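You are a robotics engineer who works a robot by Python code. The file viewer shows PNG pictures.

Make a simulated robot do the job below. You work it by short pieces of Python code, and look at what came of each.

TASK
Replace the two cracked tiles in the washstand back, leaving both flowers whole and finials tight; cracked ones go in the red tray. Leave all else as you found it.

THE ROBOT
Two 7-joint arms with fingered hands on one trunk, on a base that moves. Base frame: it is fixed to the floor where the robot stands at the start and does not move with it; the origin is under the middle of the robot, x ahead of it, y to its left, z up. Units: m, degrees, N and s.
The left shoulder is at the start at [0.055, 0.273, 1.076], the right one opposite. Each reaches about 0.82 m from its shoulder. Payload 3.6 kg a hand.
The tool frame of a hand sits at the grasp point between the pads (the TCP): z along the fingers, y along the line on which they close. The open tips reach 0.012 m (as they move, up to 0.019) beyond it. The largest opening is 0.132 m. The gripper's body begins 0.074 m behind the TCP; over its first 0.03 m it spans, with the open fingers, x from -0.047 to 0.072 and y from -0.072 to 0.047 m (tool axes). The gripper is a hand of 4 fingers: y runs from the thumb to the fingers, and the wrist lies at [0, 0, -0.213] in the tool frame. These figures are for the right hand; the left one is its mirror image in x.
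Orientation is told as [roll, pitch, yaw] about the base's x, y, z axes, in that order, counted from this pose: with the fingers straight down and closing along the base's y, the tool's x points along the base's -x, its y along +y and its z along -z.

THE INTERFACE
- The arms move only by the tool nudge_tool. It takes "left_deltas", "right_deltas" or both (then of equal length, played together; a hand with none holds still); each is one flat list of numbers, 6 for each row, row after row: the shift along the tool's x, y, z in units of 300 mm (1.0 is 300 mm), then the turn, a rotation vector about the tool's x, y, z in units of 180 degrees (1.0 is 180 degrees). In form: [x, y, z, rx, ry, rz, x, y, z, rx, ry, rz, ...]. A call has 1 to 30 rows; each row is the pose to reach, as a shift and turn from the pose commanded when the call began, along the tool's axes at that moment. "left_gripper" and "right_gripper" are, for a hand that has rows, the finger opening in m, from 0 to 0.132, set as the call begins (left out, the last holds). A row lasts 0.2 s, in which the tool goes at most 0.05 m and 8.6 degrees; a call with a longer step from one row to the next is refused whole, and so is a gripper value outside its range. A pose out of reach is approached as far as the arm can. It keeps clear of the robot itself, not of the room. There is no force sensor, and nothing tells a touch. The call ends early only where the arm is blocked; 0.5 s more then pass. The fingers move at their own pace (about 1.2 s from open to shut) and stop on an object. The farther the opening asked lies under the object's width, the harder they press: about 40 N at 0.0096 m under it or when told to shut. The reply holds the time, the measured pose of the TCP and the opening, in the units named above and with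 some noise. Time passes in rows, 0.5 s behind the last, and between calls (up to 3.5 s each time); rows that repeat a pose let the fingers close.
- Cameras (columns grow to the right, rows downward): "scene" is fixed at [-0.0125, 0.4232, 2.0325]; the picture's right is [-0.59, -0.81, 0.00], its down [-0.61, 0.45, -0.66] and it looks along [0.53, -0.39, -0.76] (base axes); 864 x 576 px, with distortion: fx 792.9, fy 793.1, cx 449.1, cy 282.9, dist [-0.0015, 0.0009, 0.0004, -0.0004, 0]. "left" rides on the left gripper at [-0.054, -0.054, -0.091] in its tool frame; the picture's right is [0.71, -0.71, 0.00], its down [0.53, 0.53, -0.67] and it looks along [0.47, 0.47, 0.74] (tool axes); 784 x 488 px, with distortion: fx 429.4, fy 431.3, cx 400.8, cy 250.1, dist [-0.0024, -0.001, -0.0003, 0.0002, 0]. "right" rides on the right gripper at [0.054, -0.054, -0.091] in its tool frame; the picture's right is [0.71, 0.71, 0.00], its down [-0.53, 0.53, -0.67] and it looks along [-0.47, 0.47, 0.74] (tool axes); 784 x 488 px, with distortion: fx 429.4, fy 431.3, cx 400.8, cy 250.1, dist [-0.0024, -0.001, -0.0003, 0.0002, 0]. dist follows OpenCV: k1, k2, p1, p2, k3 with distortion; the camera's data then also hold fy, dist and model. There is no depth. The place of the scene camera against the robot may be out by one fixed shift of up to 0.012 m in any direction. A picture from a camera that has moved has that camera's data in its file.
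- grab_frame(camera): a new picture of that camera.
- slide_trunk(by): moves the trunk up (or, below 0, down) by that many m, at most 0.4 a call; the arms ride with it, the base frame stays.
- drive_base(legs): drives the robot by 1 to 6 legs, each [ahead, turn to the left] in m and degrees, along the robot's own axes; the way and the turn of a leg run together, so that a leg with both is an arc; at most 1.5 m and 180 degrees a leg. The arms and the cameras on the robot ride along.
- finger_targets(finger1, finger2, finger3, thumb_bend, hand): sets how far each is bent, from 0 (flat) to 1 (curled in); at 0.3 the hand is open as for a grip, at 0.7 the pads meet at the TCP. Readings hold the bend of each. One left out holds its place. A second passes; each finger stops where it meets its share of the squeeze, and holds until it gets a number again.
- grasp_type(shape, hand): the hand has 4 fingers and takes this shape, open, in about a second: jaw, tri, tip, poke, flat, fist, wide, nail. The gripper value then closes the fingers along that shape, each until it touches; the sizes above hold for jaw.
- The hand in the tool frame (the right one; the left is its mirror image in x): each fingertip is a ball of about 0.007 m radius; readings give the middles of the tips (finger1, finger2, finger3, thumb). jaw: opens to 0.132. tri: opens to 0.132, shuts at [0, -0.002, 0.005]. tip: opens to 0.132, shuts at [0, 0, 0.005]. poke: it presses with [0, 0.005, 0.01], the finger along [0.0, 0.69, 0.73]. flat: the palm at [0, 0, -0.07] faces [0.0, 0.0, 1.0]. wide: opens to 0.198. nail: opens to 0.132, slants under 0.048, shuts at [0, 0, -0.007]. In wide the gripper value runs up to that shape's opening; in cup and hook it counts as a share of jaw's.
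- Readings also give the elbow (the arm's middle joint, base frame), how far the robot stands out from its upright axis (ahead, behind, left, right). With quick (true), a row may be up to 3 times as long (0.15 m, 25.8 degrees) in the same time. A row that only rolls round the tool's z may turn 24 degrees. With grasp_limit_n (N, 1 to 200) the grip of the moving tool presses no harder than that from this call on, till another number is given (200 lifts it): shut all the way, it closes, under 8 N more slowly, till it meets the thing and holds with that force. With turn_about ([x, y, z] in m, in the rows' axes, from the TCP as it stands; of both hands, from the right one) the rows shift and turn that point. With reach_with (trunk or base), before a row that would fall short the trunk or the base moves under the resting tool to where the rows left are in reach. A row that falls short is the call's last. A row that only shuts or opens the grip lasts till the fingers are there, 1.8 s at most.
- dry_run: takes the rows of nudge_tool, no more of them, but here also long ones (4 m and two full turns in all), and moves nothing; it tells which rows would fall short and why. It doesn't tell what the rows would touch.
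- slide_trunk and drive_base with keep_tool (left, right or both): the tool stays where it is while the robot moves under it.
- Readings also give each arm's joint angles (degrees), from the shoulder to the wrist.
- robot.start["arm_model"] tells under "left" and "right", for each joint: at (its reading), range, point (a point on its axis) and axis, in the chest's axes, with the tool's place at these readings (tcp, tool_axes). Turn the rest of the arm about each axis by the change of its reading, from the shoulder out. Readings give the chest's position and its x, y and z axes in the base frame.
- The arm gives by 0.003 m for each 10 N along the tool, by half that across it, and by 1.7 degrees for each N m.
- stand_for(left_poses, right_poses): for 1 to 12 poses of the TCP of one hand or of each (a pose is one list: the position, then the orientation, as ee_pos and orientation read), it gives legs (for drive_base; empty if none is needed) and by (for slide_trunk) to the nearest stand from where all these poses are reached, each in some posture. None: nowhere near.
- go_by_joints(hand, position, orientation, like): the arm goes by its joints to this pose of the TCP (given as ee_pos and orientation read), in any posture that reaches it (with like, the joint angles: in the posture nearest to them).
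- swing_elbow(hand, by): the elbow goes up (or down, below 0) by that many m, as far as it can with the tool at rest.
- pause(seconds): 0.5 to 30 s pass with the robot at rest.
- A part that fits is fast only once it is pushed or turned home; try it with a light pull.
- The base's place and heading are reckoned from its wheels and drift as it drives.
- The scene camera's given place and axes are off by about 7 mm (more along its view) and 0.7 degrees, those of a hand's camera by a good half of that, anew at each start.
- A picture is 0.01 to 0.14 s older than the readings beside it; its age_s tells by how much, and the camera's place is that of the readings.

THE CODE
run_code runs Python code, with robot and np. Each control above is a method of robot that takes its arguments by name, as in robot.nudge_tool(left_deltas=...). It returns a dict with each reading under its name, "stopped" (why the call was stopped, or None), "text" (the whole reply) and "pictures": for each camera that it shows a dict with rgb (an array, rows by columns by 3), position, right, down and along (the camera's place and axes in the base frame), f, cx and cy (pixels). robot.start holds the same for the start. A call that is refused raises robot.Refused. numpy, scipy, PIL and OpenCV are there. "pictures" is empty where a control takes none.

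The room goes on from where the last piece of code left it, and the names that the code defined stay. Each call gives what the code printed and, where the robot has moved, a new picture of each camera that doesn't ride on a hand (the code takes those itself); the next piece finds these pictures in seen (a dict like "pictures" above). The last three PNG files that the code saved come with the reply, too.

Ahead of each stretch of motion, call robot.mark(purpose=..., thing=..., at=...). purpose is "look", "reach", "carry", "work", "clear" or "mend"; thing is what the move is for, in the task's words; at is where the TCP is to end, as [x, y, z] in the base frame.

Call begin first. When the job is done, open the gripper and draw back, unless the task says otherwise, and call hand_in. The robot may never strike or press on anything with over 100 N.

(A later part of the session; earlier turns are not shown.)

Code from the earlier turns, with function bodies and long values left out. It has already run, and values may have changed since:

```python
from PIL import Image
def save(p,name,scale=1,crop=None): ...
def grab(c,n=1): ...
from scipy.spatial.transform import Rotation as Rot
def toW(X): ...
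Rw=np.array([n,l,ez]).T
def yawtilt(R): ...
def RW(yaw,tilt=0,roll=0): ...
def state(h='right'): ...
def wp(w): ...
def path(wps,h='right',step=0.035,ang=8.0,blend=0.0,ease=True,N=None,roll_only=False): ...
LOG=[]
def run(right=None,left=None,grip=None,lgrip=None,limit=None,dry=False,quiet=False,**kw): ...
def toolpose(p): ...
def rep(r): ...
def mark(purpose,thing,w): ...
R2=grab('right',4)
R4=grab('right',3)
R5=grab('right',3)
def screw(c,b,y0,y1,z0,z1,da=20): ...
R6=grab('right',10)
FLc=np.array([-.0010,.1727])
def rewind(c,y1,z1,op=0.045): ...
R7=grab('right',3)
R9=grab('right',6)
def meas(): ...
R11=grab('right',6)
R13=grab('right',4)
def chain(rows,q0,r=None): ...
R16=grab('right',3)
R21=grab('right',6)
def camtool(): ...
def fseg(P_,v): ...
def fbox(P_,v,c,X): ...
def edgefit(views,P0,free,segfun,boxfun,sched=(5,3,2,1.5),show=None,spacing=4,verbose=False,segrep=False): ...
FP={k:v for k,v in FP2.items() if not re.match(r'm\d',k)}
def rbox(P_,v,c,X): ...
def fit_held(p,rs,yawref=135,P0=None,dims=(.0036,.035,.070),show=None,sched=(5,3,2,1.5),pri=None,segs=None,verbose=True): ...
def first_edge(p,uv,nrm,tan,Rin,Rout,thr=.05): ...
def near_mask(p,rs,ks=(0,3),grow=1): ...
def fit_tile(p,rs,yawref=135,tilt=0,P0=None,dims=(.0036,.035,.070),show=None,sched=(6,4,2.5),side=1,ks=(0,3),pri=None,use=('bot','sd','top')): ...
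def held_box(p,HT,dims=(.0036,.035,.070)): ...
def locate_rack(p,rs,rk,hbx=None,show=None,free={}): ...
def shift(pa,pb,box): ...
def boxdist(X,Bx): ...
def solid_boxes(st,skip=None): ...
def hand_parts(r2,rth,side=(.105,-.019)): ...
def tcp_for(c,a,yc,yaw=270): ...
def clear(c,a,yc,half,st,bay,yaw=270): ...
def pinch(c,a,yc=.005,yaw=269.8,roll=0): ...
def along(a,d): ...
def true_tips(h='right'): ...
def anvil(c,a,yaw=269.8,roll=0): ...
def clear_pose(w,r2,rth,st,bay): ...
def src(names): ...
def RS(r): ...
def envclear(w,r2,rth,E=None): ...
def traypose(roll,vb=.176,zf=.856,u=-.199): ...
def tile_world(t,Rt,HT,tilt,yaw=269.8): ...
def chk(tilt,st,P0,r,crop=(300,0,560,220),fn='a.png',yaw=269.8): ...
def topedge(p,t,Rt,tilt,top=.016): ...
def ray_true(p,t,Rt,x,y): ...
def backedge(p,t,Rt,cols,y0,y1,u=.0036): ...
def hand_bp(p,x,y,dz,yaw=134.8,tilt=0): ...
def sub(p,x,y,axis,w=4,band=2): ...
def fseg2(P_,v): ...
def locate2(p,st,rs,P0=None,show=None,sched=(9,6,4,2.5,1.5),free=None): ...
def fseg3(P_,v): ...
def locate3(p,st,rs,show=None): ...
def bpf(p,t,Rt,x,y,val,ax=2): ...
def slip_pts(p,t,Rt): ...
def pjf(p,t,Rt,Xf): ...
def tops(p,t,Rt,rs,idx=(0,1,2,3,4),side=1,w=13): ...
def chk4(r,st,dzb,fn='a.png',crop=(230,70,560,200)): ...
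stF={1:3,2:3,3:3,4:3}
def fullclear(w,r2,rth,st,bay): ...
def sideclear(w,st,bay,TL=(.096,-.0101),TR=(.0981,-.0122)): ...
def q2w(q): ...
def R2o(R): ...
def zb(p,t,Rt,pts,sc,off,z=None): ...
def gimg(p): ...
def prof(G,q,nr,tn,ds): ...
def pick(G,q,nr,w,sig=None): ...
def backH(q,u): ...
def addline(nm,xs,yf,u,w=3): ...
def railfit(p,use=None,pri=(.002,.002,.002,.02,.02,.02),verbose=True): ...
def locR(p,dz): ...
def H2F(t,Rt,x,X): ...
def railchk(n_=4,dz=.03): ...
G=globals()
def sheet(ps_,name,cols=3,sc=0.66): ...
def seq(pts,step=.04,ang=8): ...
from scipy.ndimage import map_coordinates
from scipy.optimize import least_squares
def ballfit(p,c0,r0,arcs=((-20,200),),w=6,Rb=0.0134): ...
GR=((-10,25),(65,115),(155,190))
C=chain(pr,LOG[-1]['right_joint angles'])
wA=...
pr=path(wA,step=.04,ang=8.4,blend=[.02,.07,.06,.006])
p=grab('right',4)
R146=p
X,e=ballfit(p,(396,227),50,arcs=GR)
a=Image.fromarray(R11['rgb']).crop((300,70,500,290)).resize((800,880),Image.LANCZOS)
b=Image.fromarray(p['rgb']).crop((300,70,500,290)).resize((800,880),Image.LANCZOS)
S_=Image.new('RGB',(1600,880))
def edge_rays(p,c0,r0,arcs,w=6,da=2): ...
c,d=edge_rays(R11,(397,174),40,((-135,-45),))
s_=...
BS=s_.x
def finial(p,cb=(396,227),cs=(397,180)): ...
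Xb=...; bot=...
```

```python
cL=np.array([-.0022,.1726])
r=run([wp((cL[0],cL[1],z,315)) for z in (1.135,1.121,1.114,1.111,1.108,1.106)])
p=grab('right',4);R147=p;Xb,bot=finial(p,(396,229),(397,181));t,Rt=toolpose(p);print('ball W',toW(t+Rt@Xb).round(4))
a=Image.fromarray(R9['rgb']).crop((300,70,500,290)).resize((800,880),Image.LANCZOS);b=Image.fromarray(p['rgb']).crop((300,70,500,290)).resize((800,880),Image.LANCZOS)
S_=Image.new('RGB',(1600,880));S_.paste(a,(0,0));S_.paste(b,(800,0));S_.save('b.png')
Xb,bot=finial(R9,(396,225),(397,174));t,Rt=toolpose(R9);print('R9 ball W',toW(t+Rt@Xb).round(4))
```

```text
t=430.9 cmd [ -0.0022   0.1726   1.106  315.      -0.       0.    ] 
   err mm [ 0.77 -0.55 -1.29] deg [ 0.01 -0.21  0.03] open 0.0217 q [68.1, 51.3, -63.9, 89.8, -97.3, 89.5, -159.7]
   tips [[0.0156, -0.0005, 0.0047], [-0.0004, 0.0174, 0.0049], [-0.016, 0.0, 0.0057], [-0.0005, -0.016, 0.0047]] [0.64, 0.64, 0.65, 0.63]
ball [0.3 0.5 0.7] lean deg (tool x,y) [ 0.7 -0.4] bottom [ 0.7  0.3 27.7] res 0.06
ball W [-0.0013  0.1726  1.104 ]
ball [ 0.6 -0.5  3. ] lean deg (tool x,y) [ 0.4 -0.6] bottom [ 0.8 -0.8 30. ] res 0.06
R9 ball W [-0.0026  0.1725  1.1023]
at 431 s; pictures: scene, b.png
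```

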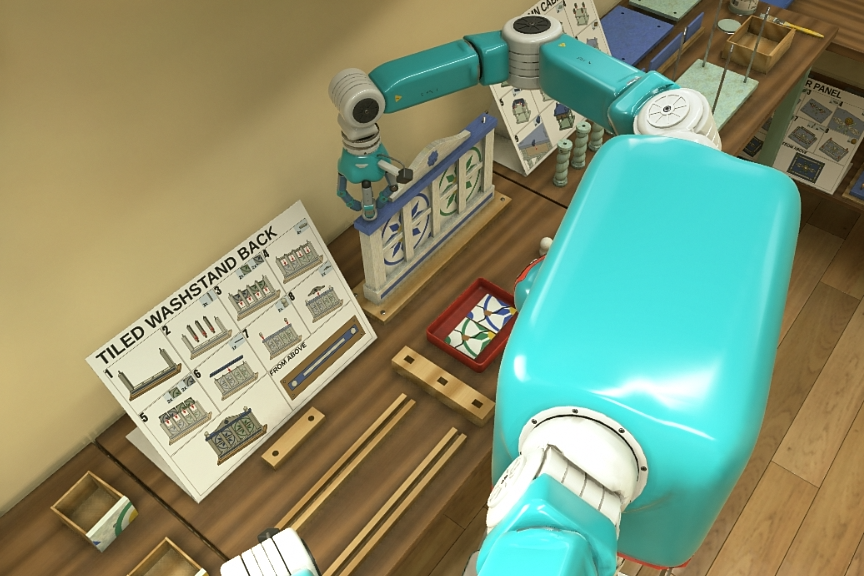

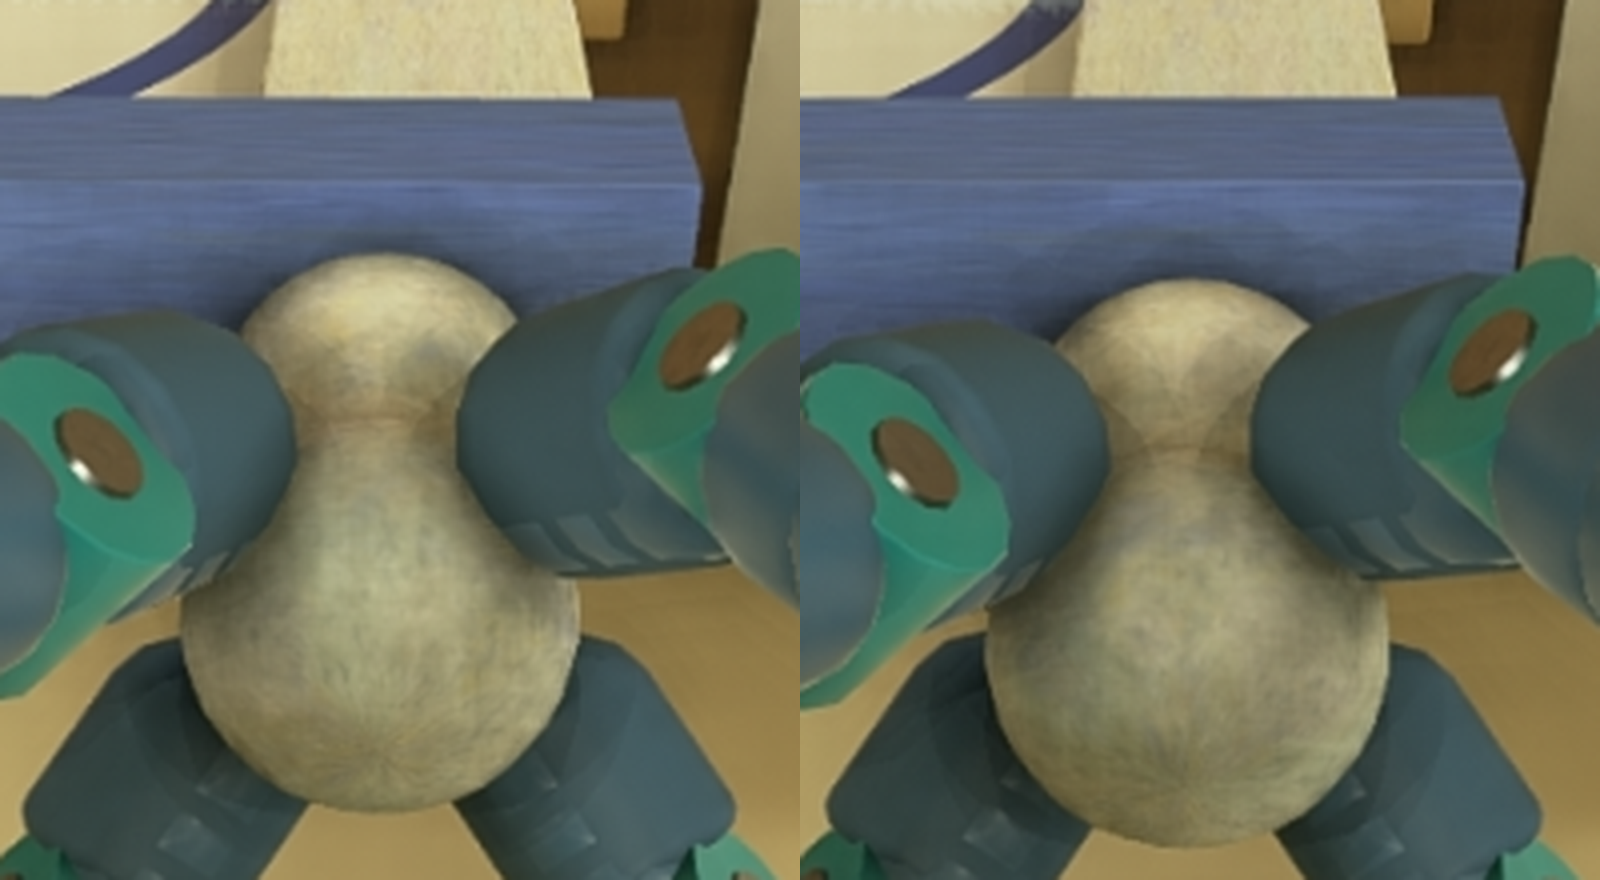

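```python
def ballW(n_=3,cb=(396,228),cs=(397,178)):
    p=grab('right',n_);Xb,_=ballfit(p,cb,50,arcs=GR,w=9);t,Rt=toolpose(p);b=toW(t+Rt@Xb);print('ball in hand',(Xb*1e3).round(1),'ball W',b.round(4));return p,Xb,b
cL=np.array([-.0018,.1727])
mark('work','left finial',(cL[0],cL[1],1.104))
r=run([wp((cL[0],cL[1],1.1052,315))]+screw(cL,(0,0),315,-8,1.1052,1.1040,da=21))
p,Xb,b=ballW();R148=p;save(p,'a.png',1.5)
```

```text
t=434.7 cmd [-0.0018  0.1727  1.104  -8.     -0.      0.    ] 
   err mm [ 1.64 -0.92 -0.23] deg [-0.13  0.   -0.29] open 0.0219 q [58.0, 44.5, -46.3, 89.2, -109.0, 101.5, 160.6]
   tips [[0.0156, -0.0005, 0.0047], [-0.0004, 0.0174, 0.0049], [-0.016, 0.0, 0.0057], [-0.0005, -0.016, 0.0047]] [0.65, 0.64, 0.65, 0.63]
ball in hand [0.3 0.4 0.2] ball W [-0.0004  0.1722  1.1035]
at 435 s; pictures: scene, a.png
```

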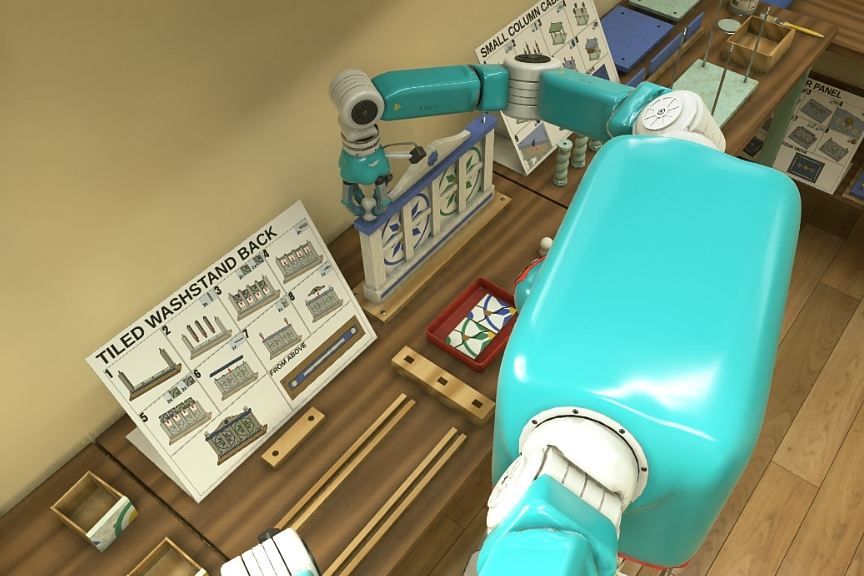

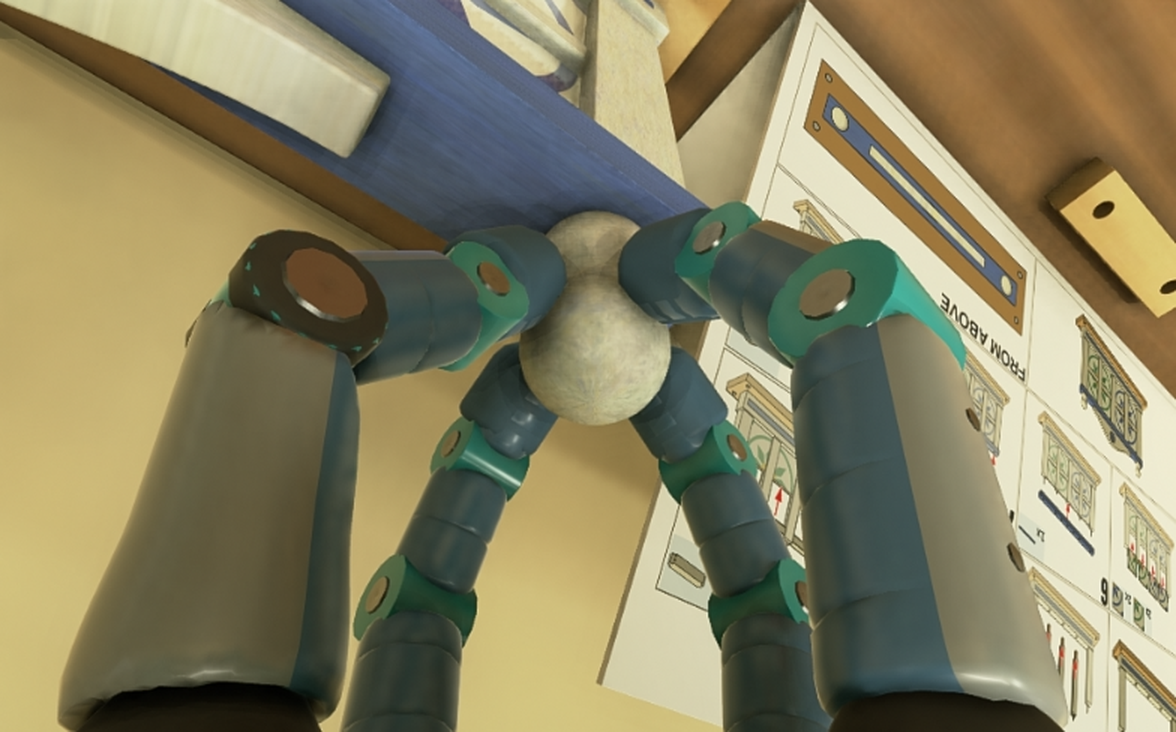

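```python
cL=np.array([-.0022,.1730])
r=rewind(cL,315,1.1072);rep(r)
p=grab('right',4);R149=p;Xb,e=ballfit(p,(396,225),50);t,Rt=toolpose(p);print((Xb*1e3).round(1),toW(t+Rt@Xb).round(4))
def gap(p,Xb,st=None):
    v=dict(p=p,st=dict(stF,rail=0,railon=1),rs=RS(LOG[-1]));P_,dn=edgefit([v],FP,{},fseg,fbox,sched=(4,2.5,1.5))
    t,Rt=toolpose(p);t=toW(t)+dn[0,:3];Rt=Rot.from_rotvec(dn[0,3:]).as_matrix()@Rw.T@Rt;return t+Rt@Xb
for q,X_ in ((R9,ballfit(R9,(396,225),50,arcs=GR)[0]),(R147,ballfit(R147,(396,229),50,arcs=GR)[0]),(R149,Xb)): print(gap(q,X_).round(4))
a=Image.fromarray(R147['rgb']).crop((300,70,500,290)).resize((800,880),Image.LANCZOS);b=Image.fromarray(p['rgb']).crop((300,70,500,290)).resize((800,880),Image.LANCZOS)
S_=Image.new('RGB',(1600,880));S_.paste(a,(0,0));S_.paste(b,(800,0));S_.save('b.png')
```

```text
t=439.8 cmd [ -0.0022   0.173    1.1072 315.      -0.       0.    ] 
   err mm [-1.65 -0.08 -2.29] deg [-0.24 -0.06  0.23] open 0.0453 q [69.8, 52.2, -66.5, 90.2, -95.8, 87.6, -159.1]
   tips [[0.0291, -0.0001, 0.0052], [-0.0003, 0.0293, 0.0049], [-0.0297, -0.0004, 0.0047], [0.0003, -0.029, 0.0054]] [0.57, 0.56, 0.56, 0.56]
[-0.7  0.9  2.3] [-0.0027  0.1731  1.1027]
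[-0.0025  0.1724  1.1024]
[-0.0026  0.1724  1.1047]
[-0.0026  0.1725  1.1031]
at 440 s; pictures: scene, b.png
```

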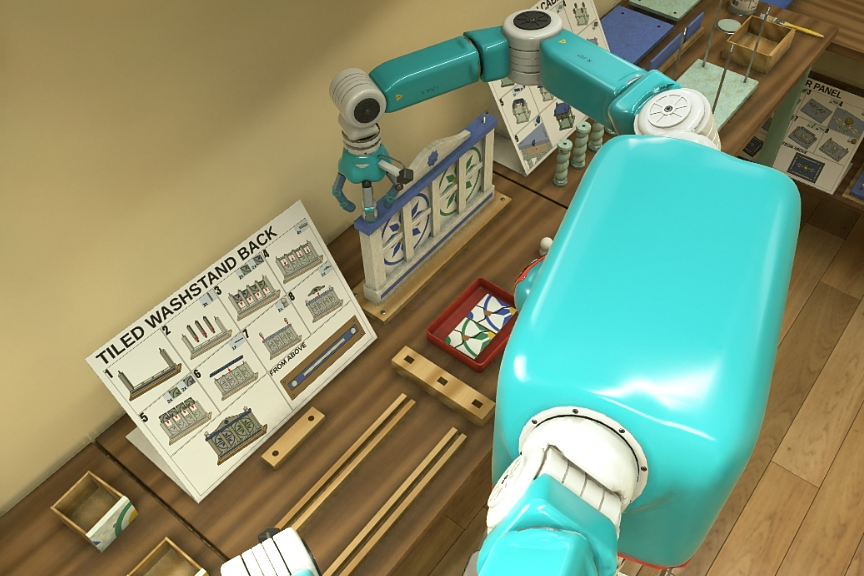

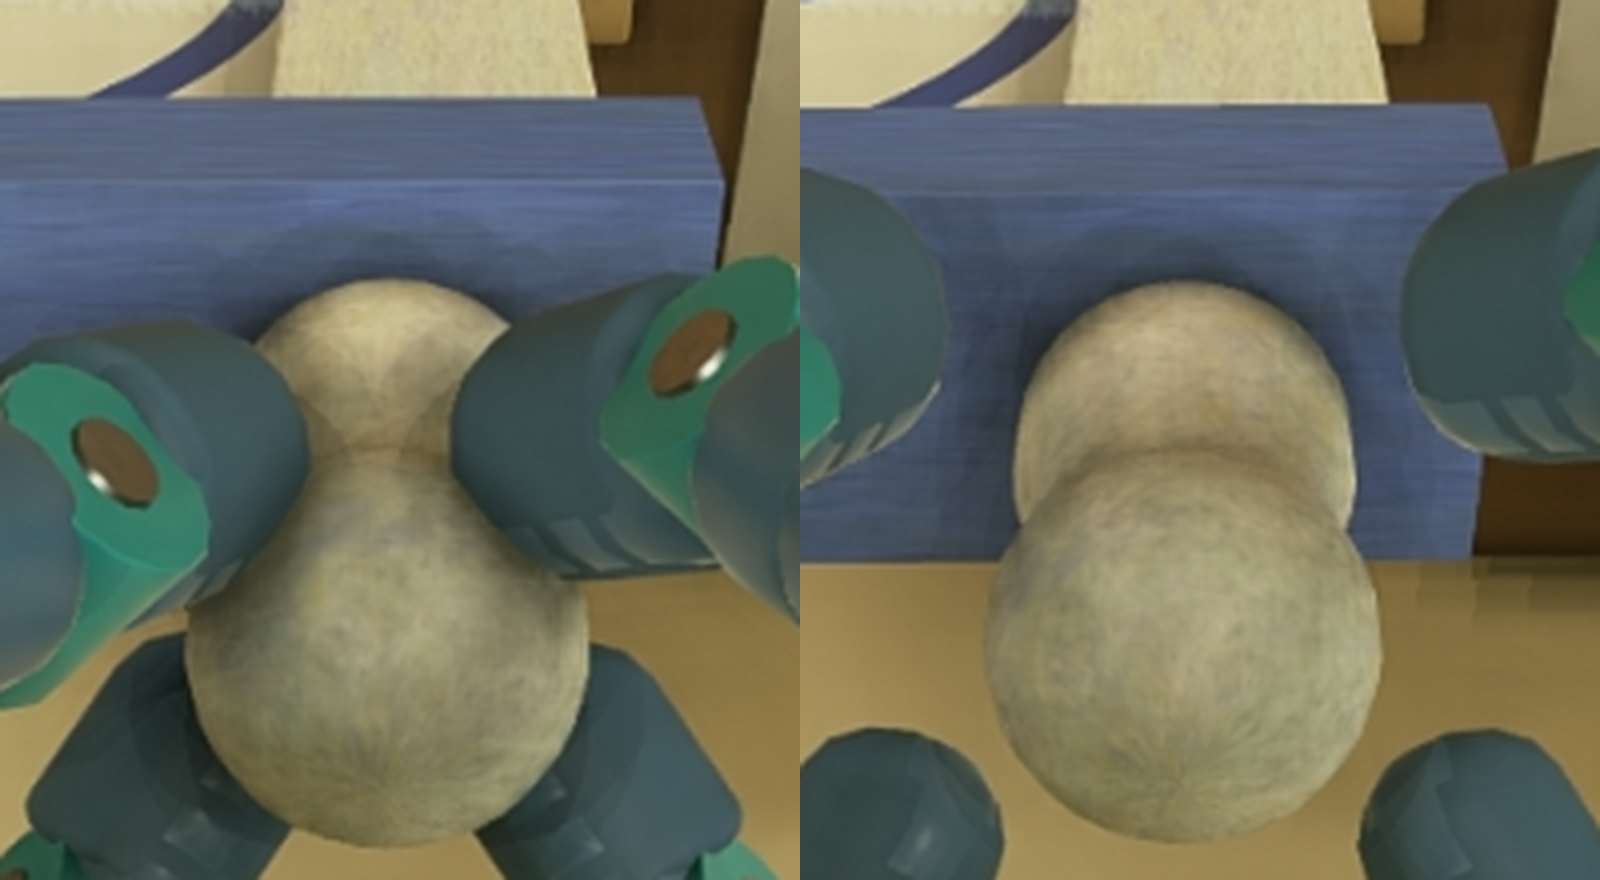

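```python
def unwrap(p,Xb,lat=np.arange(8,62,1.5),lon=np.arange(0,360,1.5),Rb=.0134):
    im=np.asarray(p['rgb'],float);c,M=camtool();T_,L_=np.meshgrid(np.radians(lat),np.radians(lon),indexing='ij')
    nn=np.stack([np.sin(T_)*np.cos(L_),np.sin(T_)*np.sin(L_),-np.cos(T_)],-1);Pq=Xb+Rb*nn;dv=c-Pq;dv/=np.linalg.norm(dv,axis=-1,keepdims=True);vis=(nn*dv).sum(-1)>.35
    Q=(Pq-c)@M;x=Q[...,0]/Q[...,2]*p['f']+p['cx'];y=Q[...,1]/Q[...,2]*p['fy']+p['cy']
    from scipy.ndimage import gaussian_filter as gf
    g=np.log(im+5);g=np.stack([gf(g[...,k],.7)-gf(g[...,k],3.5) for k in range(3)],-1)
    U=np.stack([map_coordinates(g[...,k],[y,x],order=1) for k in range(3)],-1);U=np.clip(U,-.04,.04)*vis[...,None];return U*np.sin(T_)[...,None]**.5
def spin(p1,X1,p2,X2):
    A=unwrap(p1,X1);B=unwrap(p2,X2);A-=A.mean(1,keepdims=True)*(A!=0);B-=B.mean(1,keepdims=True)*(B!=0)
    cc=np.array([(np.roll(A,k,1)*B).sum() for k in range(A.shape[1])])/np.sqrt((A*A).sum()*(B*B).sum());k=cc.argmax()
    oth=np.roll(cc,-k)[10:-10].max();return k*1.5,round(cc[k],2),round(oth,2)
X147=ballfit(R147,(396,229),50,arcs=GR)[0];X148=ballfit(R148,(396,229),50,arcs=GR)[0];X149=Xb
print('in hand during stroke 1',spin(R147,X147,R148,X148),' after rewind',spin(R148,X148,R149,X149))
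cL=np.array([-.0016,.1728])
def stroke(c,z,y0,y1,dz=.0012,limit=20):
    r=run([wp((c[0],c[1],z,y0))],grip=0,limit=limit,quiet=True)
    p0=grab('right',4);X0,_=ballfit(p0,(396,226),50,arcs=GR,w=9)
    r=run(screw(c,(0,0),y0,y1,z,z-dz,da=21),quiet=True)
    p1=grab('right',4);X1,_=ballfit(p1,(396,226),50,arcs=GR,w=9);t,Rt=toolpose(p1)
    print('t',r['time_s'],'open',r['right_opening'],'ball in hand',(X0*1e3).round(1),(X1*1e3).round(1),'slip',spin(p0,X0,p1,X1),'ball W',toW(t+Rt@X1).round(4),'q',r['right_joint angles'],r['stopped'])
    return p0,p1
def back(c,y0,z):
    r=rewind(c,y0,z);p=grab('right',4);Xb,e=ballfit(p,(396,225),50,w=9);g=gap(p,Xb);print('  open: ball in hand',(Xb*1e3).round(1),'ball on frame',g.round(4));return p,Xb,g
A2=stroke(cL,1.1078,315,-8)
B2=back(cL,315,1.1072)
A3=stroke(cL,1.1072,315,-8)
B3=back(cL,315,1.1064)
save(B3[0],'a.png',1.5)
```

```text
in hand during stroke 1 (np.float64(0.0), np.float64(0.68), np.float64(0.06))  after rewind (np.float64(322.5), np.float64(0.35), np.float64(0.2))
t 445.9 open 0.0221 ball in hand [-0.1  1.   1.6] [0.  0.9 1.4] slip (np.float64(0.0), np.float64(0.72), np.float64(0.09)) ball W [-0.0019  0.1721  1.1029] q [58.6, 45.2, -47.7, 89.2, -107.8, 100.3, 160.8] None
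  open: ball in hand [-0.7  0.6  2.9] ball on frame [-0.0026  0.1724  1.1026]
t 457.6 open 0.022 ball in hand [-0.2  0.7  2.1] [-0.3  0.4  2.4] slip (np.float64(1.5), np.float64(0.69), np.float64(0.08)) ball W [-0.0018  0.1732  1.1022] q [58.6, 45.2, -47.5, 89.6, -108.0, 100.6, 160.9] None
  open: ball in hand [0.2 0.7 3.4] ball on frame [-0.0025  0.1724  1.1019]
at 463 s; pictures: scene, a.png
```

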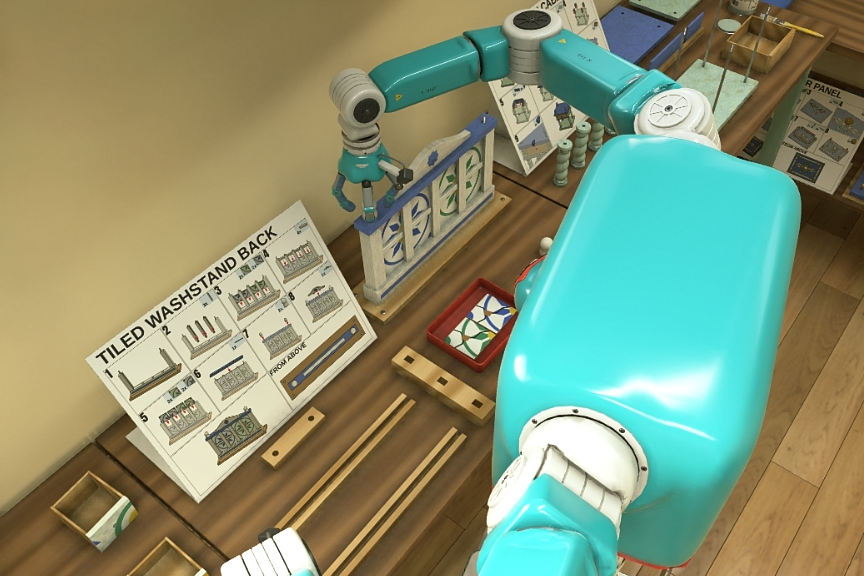

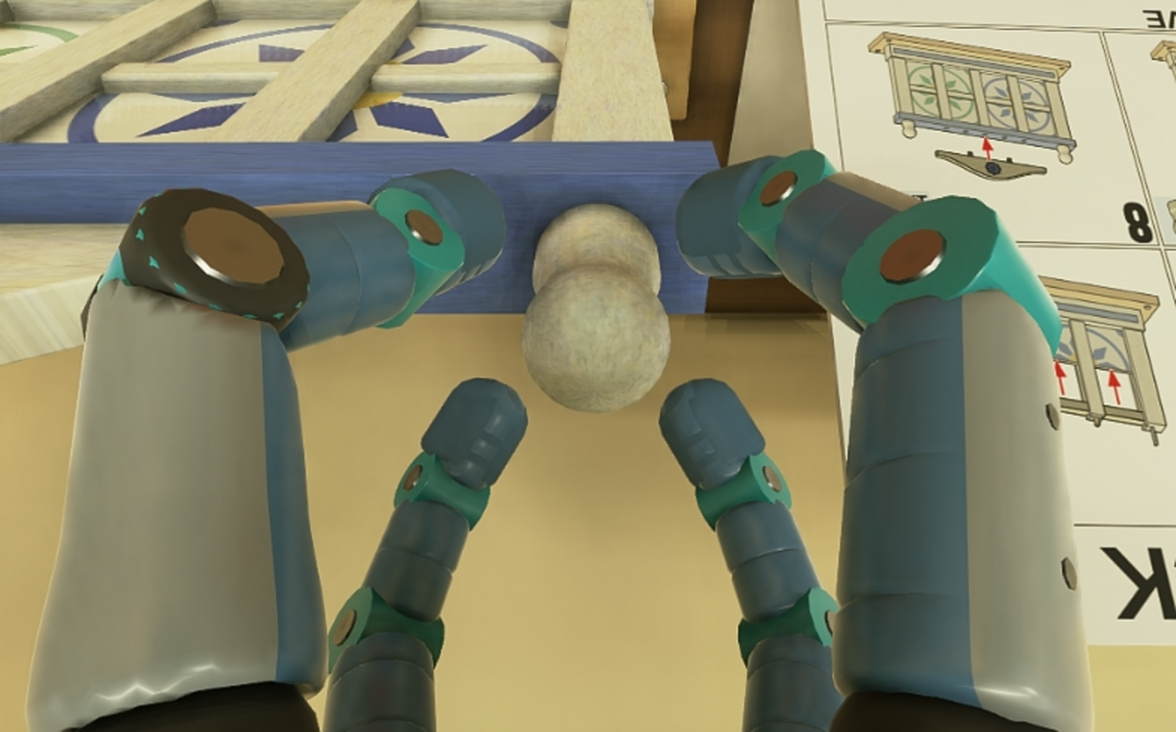

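```python
for k in (2,4,5,6):
    q=G['R%d'%k];t,Rt=toolpose(q);y,ln=yawtilt(Rw.T@Rt);print(k,toW(t).round(4),round(y,1),np.round(ln,2))
sheet([R2,R4,R5,R6],'a.png',cols=2,sc=1)
X16=ballfit(R16,(397,228),50)[0];print('R16',gap(R16,X16).round(4))
X7=ballfit(R7,(393,224),50)[0];print('R7',gap(R7,X7).round(4))
```

```text
2 [-0.002   0.1707  1.1477] -5.0 [ 0.01 -0.08]
4 [-0.0046  0.1702  1.1083] -10.0 [-0.06  0.03]
5 [0.0018 0.1701 1.1088] 79.7 [-0.03 -0.08]
6 [-0.0046  0.171   1.1092] -45.5 [-0.16  0.12]
R16 [-0.0029 -0.1601  1.1003]
R7 [-0.0023  0.1722  1.1007]
at 463 s; pictures: a.png
```

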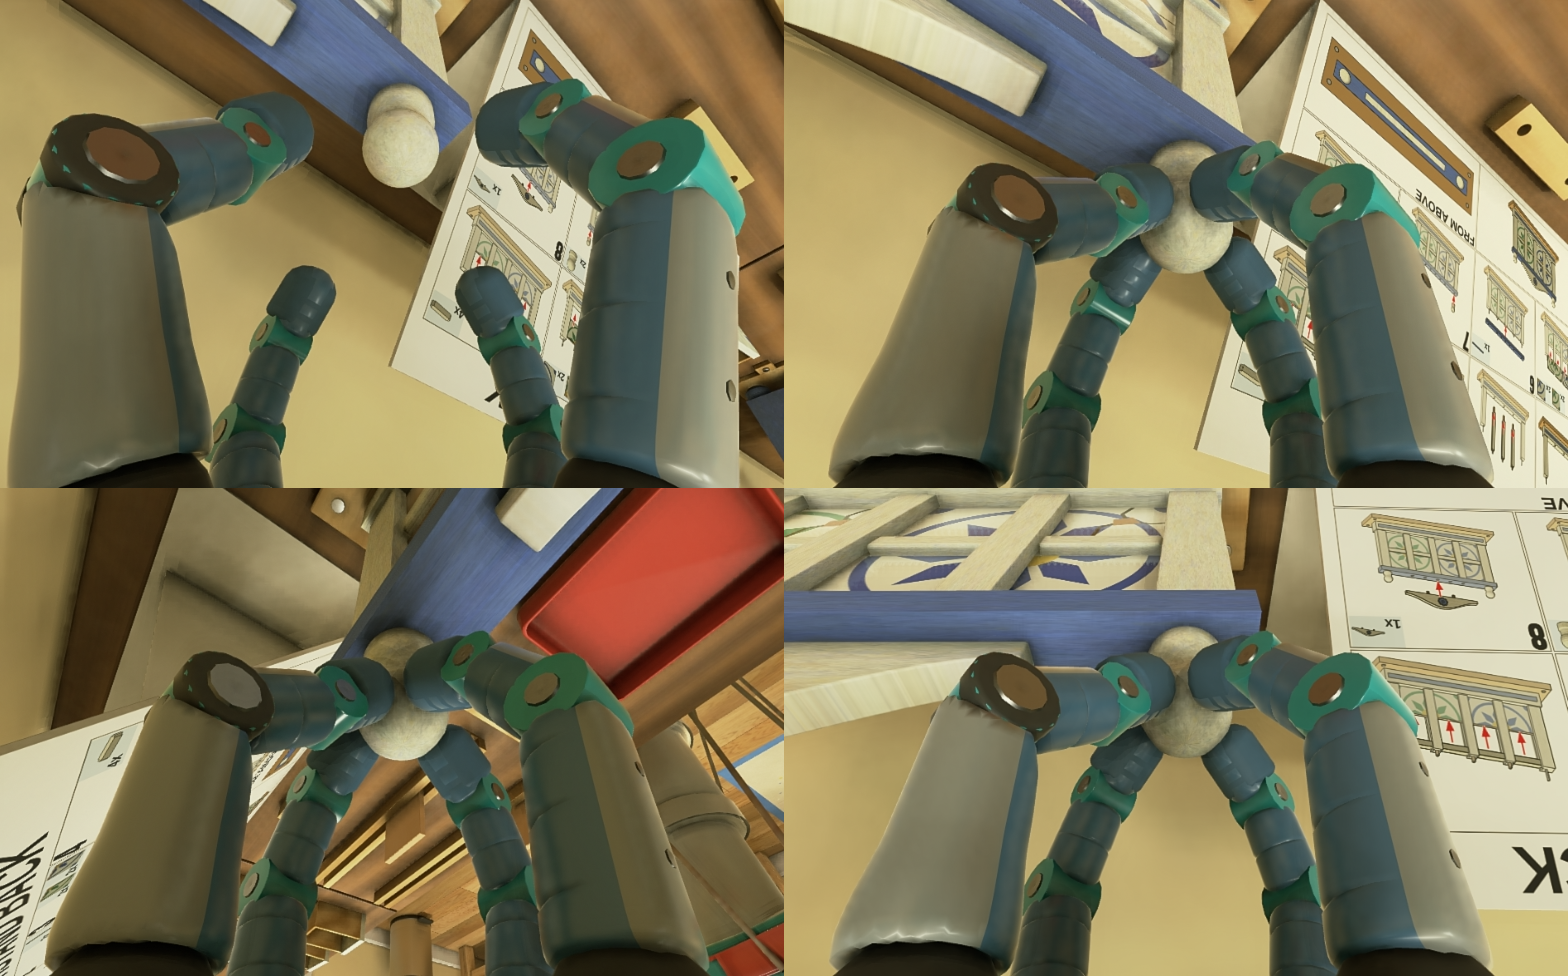

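```python
A4=stroke(cL,1.1064,315,-8,limit=25)
save(A4[1],'a.png',1.5)
```

```text
t 468.1 open 0.0236 ball in hand [0.6 0.5 3. ] [0.5 0.2 2.2] slip (np.float64(355.5), np.float64(0.6), np.float64(0.14)) ball W [-0.0014  0.1715  1.1001] q [58.9, 45.7, -48.0, 89.7, -107.4, 99.9, 161.3] None
at 468 s; pictures: scene, a.png
```

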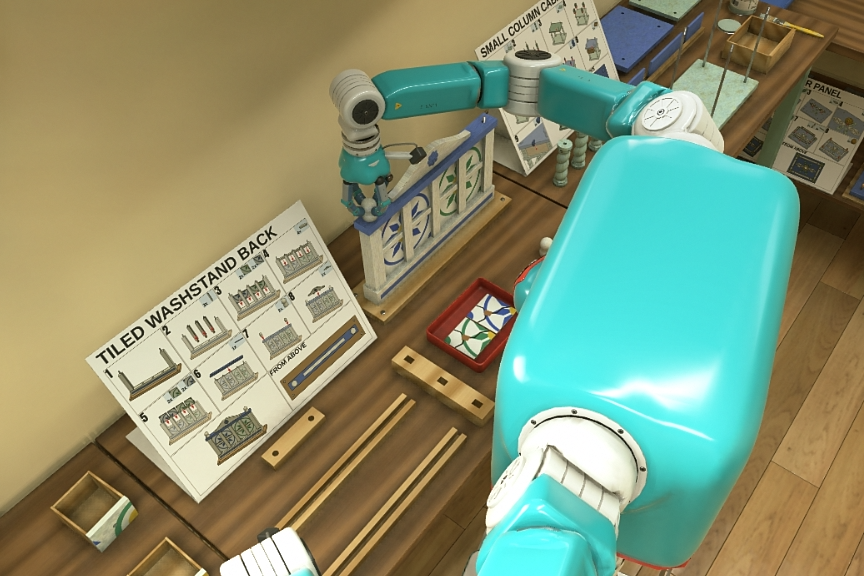

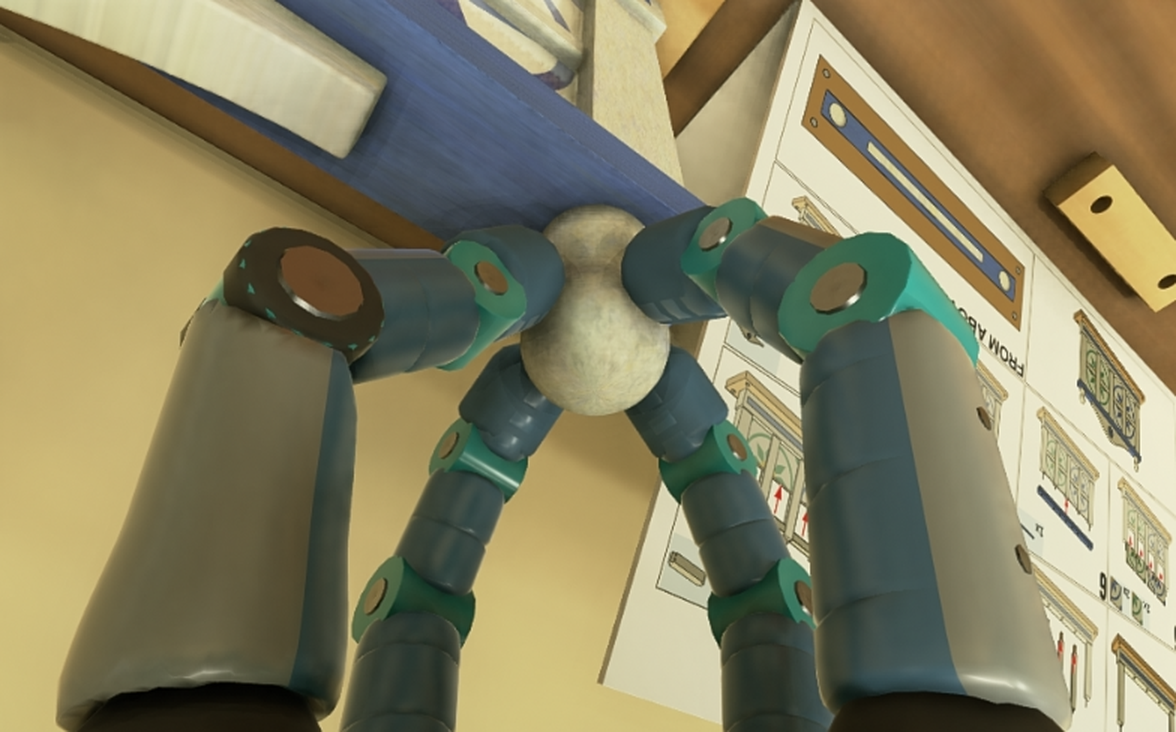

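```python
X4e=ballfit(A4[1],(396,226),50,arcs=GR,w=9)[0];print('now',gap(A4[1],X4e).round(4))
for A in (A2,A3):
    X_=ballfit(A[1],(396,226),50,arcs=GR,w=9)[0];print(gap(A[1],X_).round(4))
print(gap(R148,X148).round(4))
X2=ballfit(R2,(400,149),38)[0];print('R2',(X2*1e3).round(1),gap(R2,X2).round(4))
print('R2->R7',spin(R2,X2,R7,X7),'R2->now',spin(R2,X2,A4[1],X4e),'R7->now',spin(R7,X7,A4[1],X4e),'R7->B3',spin(R7,X7,B3[0],B3[1]),'B3->now',spin(B3[0],B3[1],A4[1],X4e))
```

```text
now [-0.0025  0.1721  1.1001]
[-0.0024  0.1723  1.1028]
[-0.0023  0.1724  1.1017]
[-0.0022  0.1724  1.1033]
R2 [-0.2  2.2 47.8] [-0.002   0.1726  1.0998]
R2->R7 (np.float64(352.5), np.float64(0.31), np.float64(0.22)) R2->now (np.float64(349.5), np.float64(0.29), np.float64(0.21)) R7->now (np.float64(357.0), np.float64(0.63), np.float64(0.13)) R7->B3 (np.float64(1.5), np.float64(0.68), np.float64(0.08)) B3->now (np.float64(355.5), np.float64(0.54), np.float64(0.07))
at 468 s; pictures: none, as the robot has not moved
```

```python
B4=back(cL,315,1.1056)
print('after rewind',spin(A4[1],X4e,B4[0],B4[1]))
def tighten(c,z,y0,yend,limit=35,seg=42,stop=20):
    r=run([wp((c[0],c[1],z,y0))],grip=0,limit=limit,quiet=True)
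    p0=grab('right',4);X0,_=ballfit(p0,(396,226),50,arcs=GR,w=9);y=y0;out=[(y,p0,X0)];print('open',r['right_opening'],(X0*1e3).round(1))
    while y>yend+1:
        y1=max(y-seg,yend);r=run(screw(c,(0,0),y,y1,z,z,da=21),quiet=True);y=y1
        p1=grab('right',4);X1,_=ballfit(p1,(396,226),50,arcs=GR,w=9);sp=spin(p0,X0,p1,X1);sl=(sp[0]+180)%360-180;t,Rt=toolpose(p1);ym,ln=yawtilt(Rw.T@Rt)
        print('yaw',y,'meas err',round((ym-y+180)%360-180,2),'slip',sl,sp[1:],'ball',(X1*1e3).round(1),'open',r['right_opening'],r['stopped']);out.append((y,p1,X1))
        if abs(sl)>stop or r['stopped'] or sp[1]<.25: break
    return out
TL=tighten(cL,1.1056,315,-8)
save(TL[-1][1],'a.png',1.5)
```

```text
open: ball in hand [0.1 0.7 4. ] ball on frame [-0.0026  0.1723  1.101 ]
after rewind (np.float64(324.0), np.float64(0.34), np.float64(0.18))
open 0.0197 [-0.2  1.2  3.1]
yaw 273 meas err 0.26 slip -1.5 (np.float64(0.66), np.float64(0.11)) ball [0.2 0.9 2.9] open 0.0197 None
yaw 231 meas err -0.16 slip 0.0 (np.float64(0.64), np.float64(0.08)) ball [-0.1  1.   2.9] open 0.0197 None
yaw 189 meas err -0.3 slip 0.0 (np.float64(0.66), np.float64(0.13)) ball [-0.5  1.3  3.2] open 0.0198 None
yaw 147 meas err -0.14 slip 0.0 (np.float64(0.69), np.float64(0.13)) ball [-0.   0.8  2.5] open 0.0199 None
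yaw 105 meas err -0.21 slip -1.5 (np.float64(0.72), np.float64(0.13)) ball [-0.2  1.1  2.9] open 0.0198 None
yaw 63 meas err 0.75 slip -6.0 (np.float64(0.6), np.float64(0.21)) ball [-0.1  1.1  2.8] open 0.0199 None
yaw 21 meas err 0.75 slip -97.5 (np.float64(0.09), np.float64(0.07)) ball [ 6.2 -5.7 -6.6] open 0.0206 None
at 481 s; pictures: scene, a.png
```

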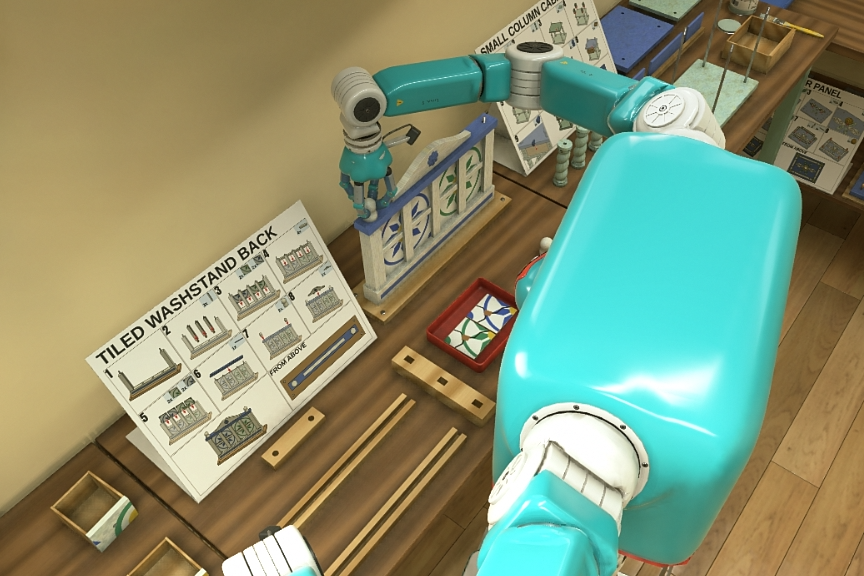

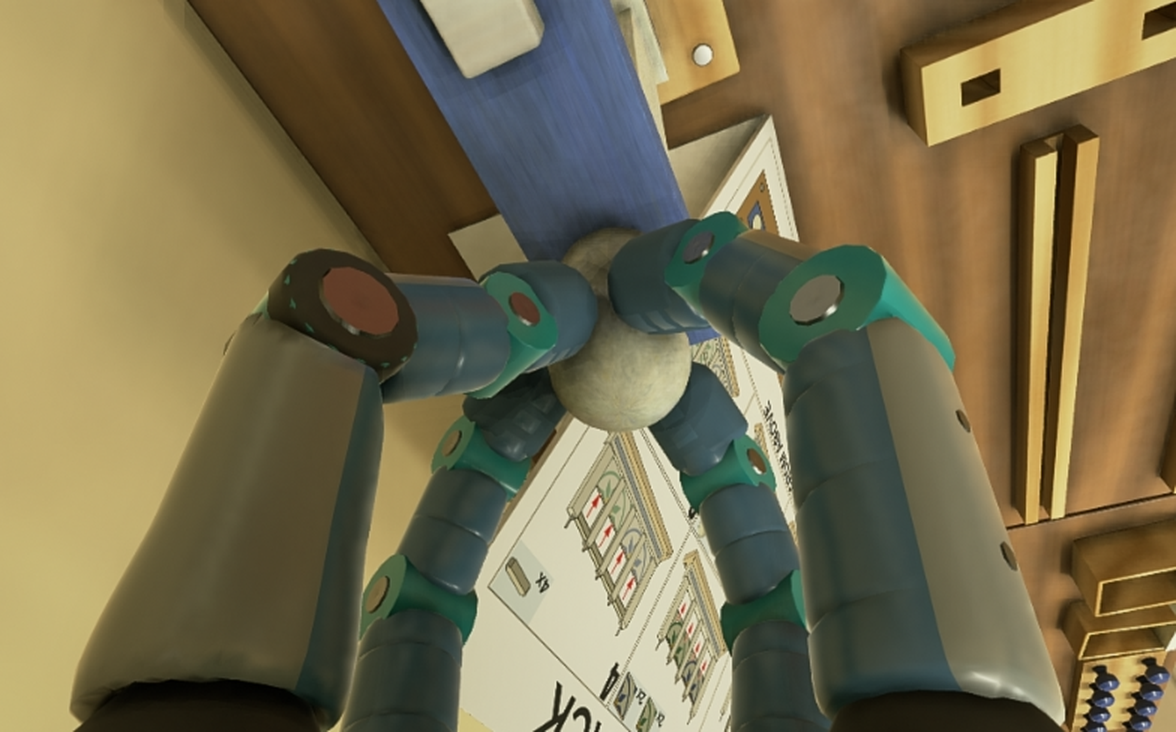

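```python
pe=TL[-1][1];Xe,e=ballfit(pe,(414,240),47,arcs=((-15,10),(70,115),(150,175)),w=6);print((Xe*1e3).round(1),e)
print('slip',spin(TL[0][1],TL[0][2],pe,Xe),spin(TL[-2][1],TL[-2][2],pe,Xe));print('on frame',gap(pe,Xe).round(4),gap(TL[-2][1],TL[-2][2]).round(4));rep(LOG[-1])
for y,q,X_ in TL[:-1]: print(y,'vs R2',spin(R2,X2,q,X_),'vs R7',spin(R7,X7,q,X_))
S_=Image.new('RGB',(1600,880))
for i,q in enumerate((TL[-2][1],pe)): S_.paste(Image.fromarray(q['rgb']).crop((300,100,500,320)).resize((800,880),Image.LANCZOS),(800*i,0))
S_.save('b.png')
```

```text
[-0.7  7.8  3.9] 0.06865556341039032
slip (np.float64(319.5), np.float64(0.22), np.float64(0.19)) (np.float64(325.5), np.float64(0.2), np.float64(0.15))
on frame [-0.0019  0.174   1.1007] [-0.0022  0.172   1.1006]
t=480.7 cmd [-0.0016  0.1728  1.1056 21.     -0.      0.    ] 
   err mm [ 1.89 -6.12 -0.9 ] deg [ 0.75  0.02 -0.09] open 0.0206 q [59.9, 47.1, -50.7, 89.3, -105.9, 98.0, 131.1]
   tips [[0.0138, 0.0003, 0.004], [-0.0002, 0.0231, 0.005], [-0.0154, 0.0008, 0.0038], [-0.0005, -0.0077, 0.002]] [0.67, 0.6, 0.66, 0.66]
315 vs R2 (np.float64(352.5), np.float64(0.51), np.float64(0.18)) vs R7 (np.float64(319.5), np.float64(0.29), np.float64(0.26))
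273 vs R2 (np.float64(351.0), np.float64(0.51), np.float64(0.25)) vs R7 (np.float64(318.0), np.float64(0.3), np.float64(0.25))
231 vs R2 (np.float64(352.5), np.float64(0.51), np.float64(0.23)) vs R7 (np.float64(319.5), np.float64(0.31), np.float64(0.25))
189 vs R2 (np.float64(352.5), np.float64(0.51), np.float64(0.24)) vs R7 (np.float64(319.5), np.float64(0.27), np.float64(0.25))
147 vs R2 (np.float64(352.5), np.float64(0.53), np.float64(0.28)) vs R7 (np.float64(358.5), np.float64(0.34), np.float64(0.23))
105 vs R2 (np.float64(351.0), np.float64(0.53), np.float64(0.24)) vs R7 (np.float64(357.0), np.float64(0.34), np.float64(0.22))
63 vs R2 (np.float64(346.5), np.float64(0.55), np.float64(0.29)) vs R7 (np.float64(354.0), np.float64(0.32), np.float64(0.24))
at 481 s; pictures: b.png
```

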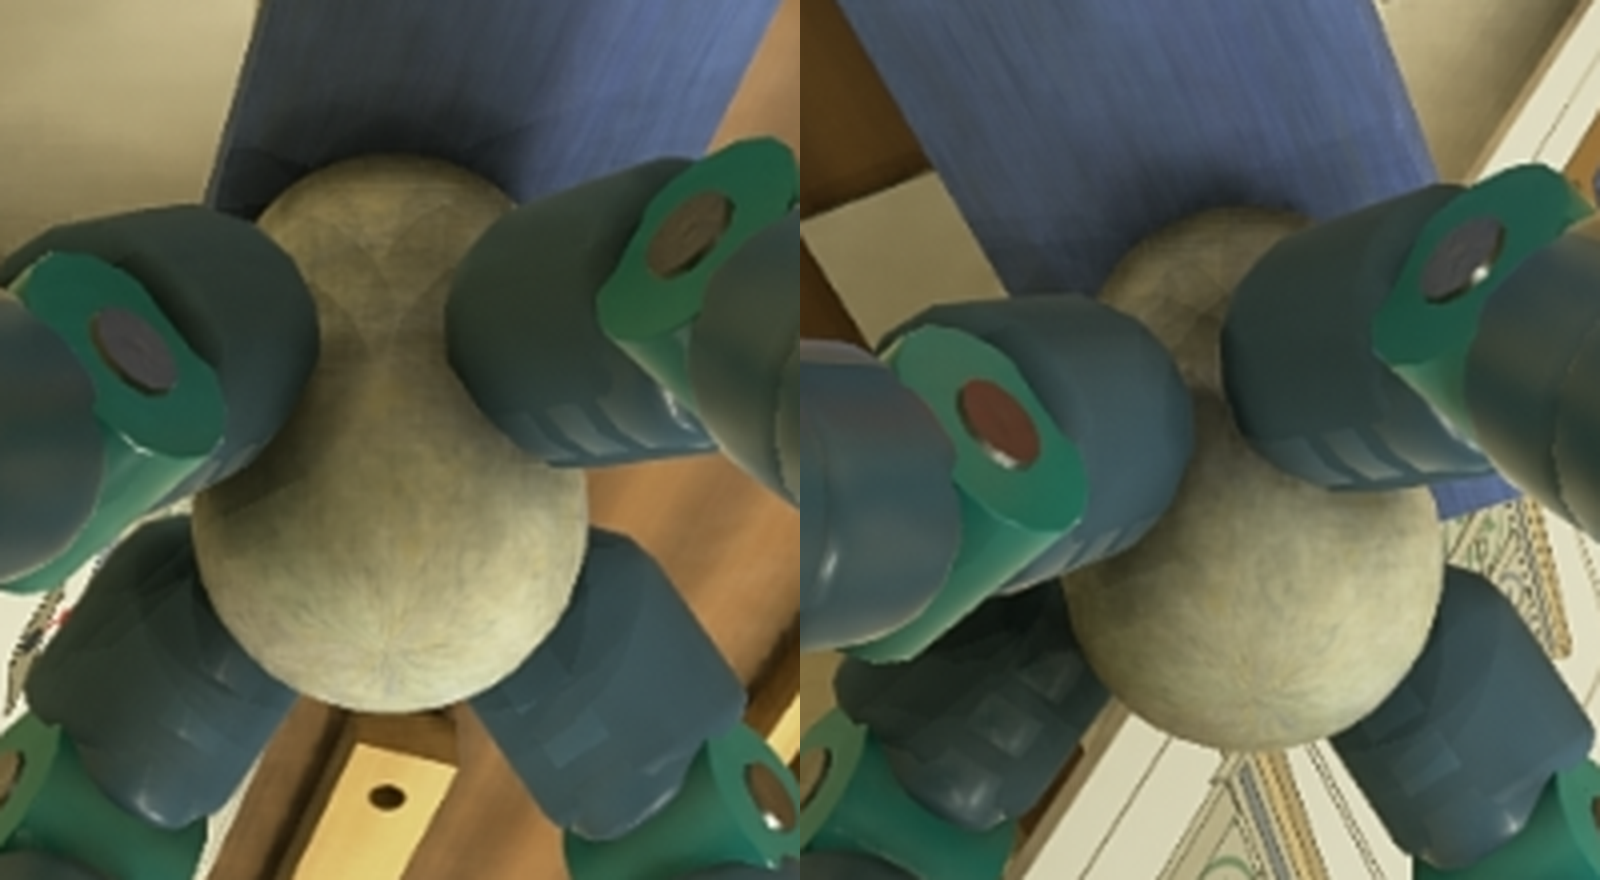

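```python
r=run([state()]*2,grip=0.045)
p=grab('right',6);Xo,e=ballfit(p,(396,225),50,w=9);print((Xo*1e3).round(1),e,'on frame',gap(p,Xo).round(4));OL=(p,Xo)
def spinc(p1,X1,p2,X2,lo,hi):
    A=unwrap(p1,X1);B=unwrap(p2,X2);A-=A.mean(1,keepdims=True)*(A!=0);B-=B.mean(1,keepdims=True)*(B!=0)
    ks=np.arange(int(lo/1.5),int(hi/1.5)+1);cc=np.array([(np.roll(A,k,1)*B).sum() for k in ks])/np.sqrt((A*A).sum()*(B*B).sum());return ks*1.5,cc
for nm,(q,X_) in (('B4',B4[:2]),('R2',(R2,X2)),('y63',TL[-2][1:])):
    a,cc=spinc(q,X_,p,Xo,-90,30);print(nm,[(a[i],round(cc[i],2)) for i in np.argsort(-cc)[:5]])
save(p,'a.png',1.5)
```

```text
t=482.2 cmd [-0.0016  0.1728  1.1056 21.     -0.      0.    ] 
   err mm [ 0.5   0.08 -2.1 ] deg [-0.04 -0.04 -0.06] open 0.046 q [60.1, 46.6, -50.9, 89.5, -106.0, 98.0, 132.7]
   tips [[0.0285, -0.001, 0.0047], [0.0004, 0.0302, 0.0045], [-0.0291, 0.0, 0.0051], [0.0004, -0.0283, 0.0052]] [0.56, 0.56, 0.56, 0.56]
[ 2.9 -2.6 -1.4] 0.5419583845638065 on frame [-0.0041  0.1698  1.1049]
B4 [(np.float64(-43.5), np.float64(0.21)), (np.float64(-45.0), np.float64(0.2)), (np.float64(-42.0), np.float64(0.18)), (np.float64(-46.5), np.float64(0.16)), (np.float64(-40.5), np.float64(0.12))]
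R2 [(np.float64(-51.0), np.float64(0.19)), (np.float64(-49.5), np.float64(0.19)), (np.float64(-52.5), np.float64(0.17)), (np.float64(-48.0), np.float64(0.16)), (np.float64(-54.0), np.float64(0.13))]
y63 [(np.float64(-37.5), np.float64(0.16)), (np.float64(-36.0), np.float64(0.15)), (np.float64(-39.0), np.float64(0.14)), (np.float64(-34.5), np.float64(0.11)), (np.float64(-40.5), np.float64(0.09))]
at 482 s; pictures: scene, a.png
```

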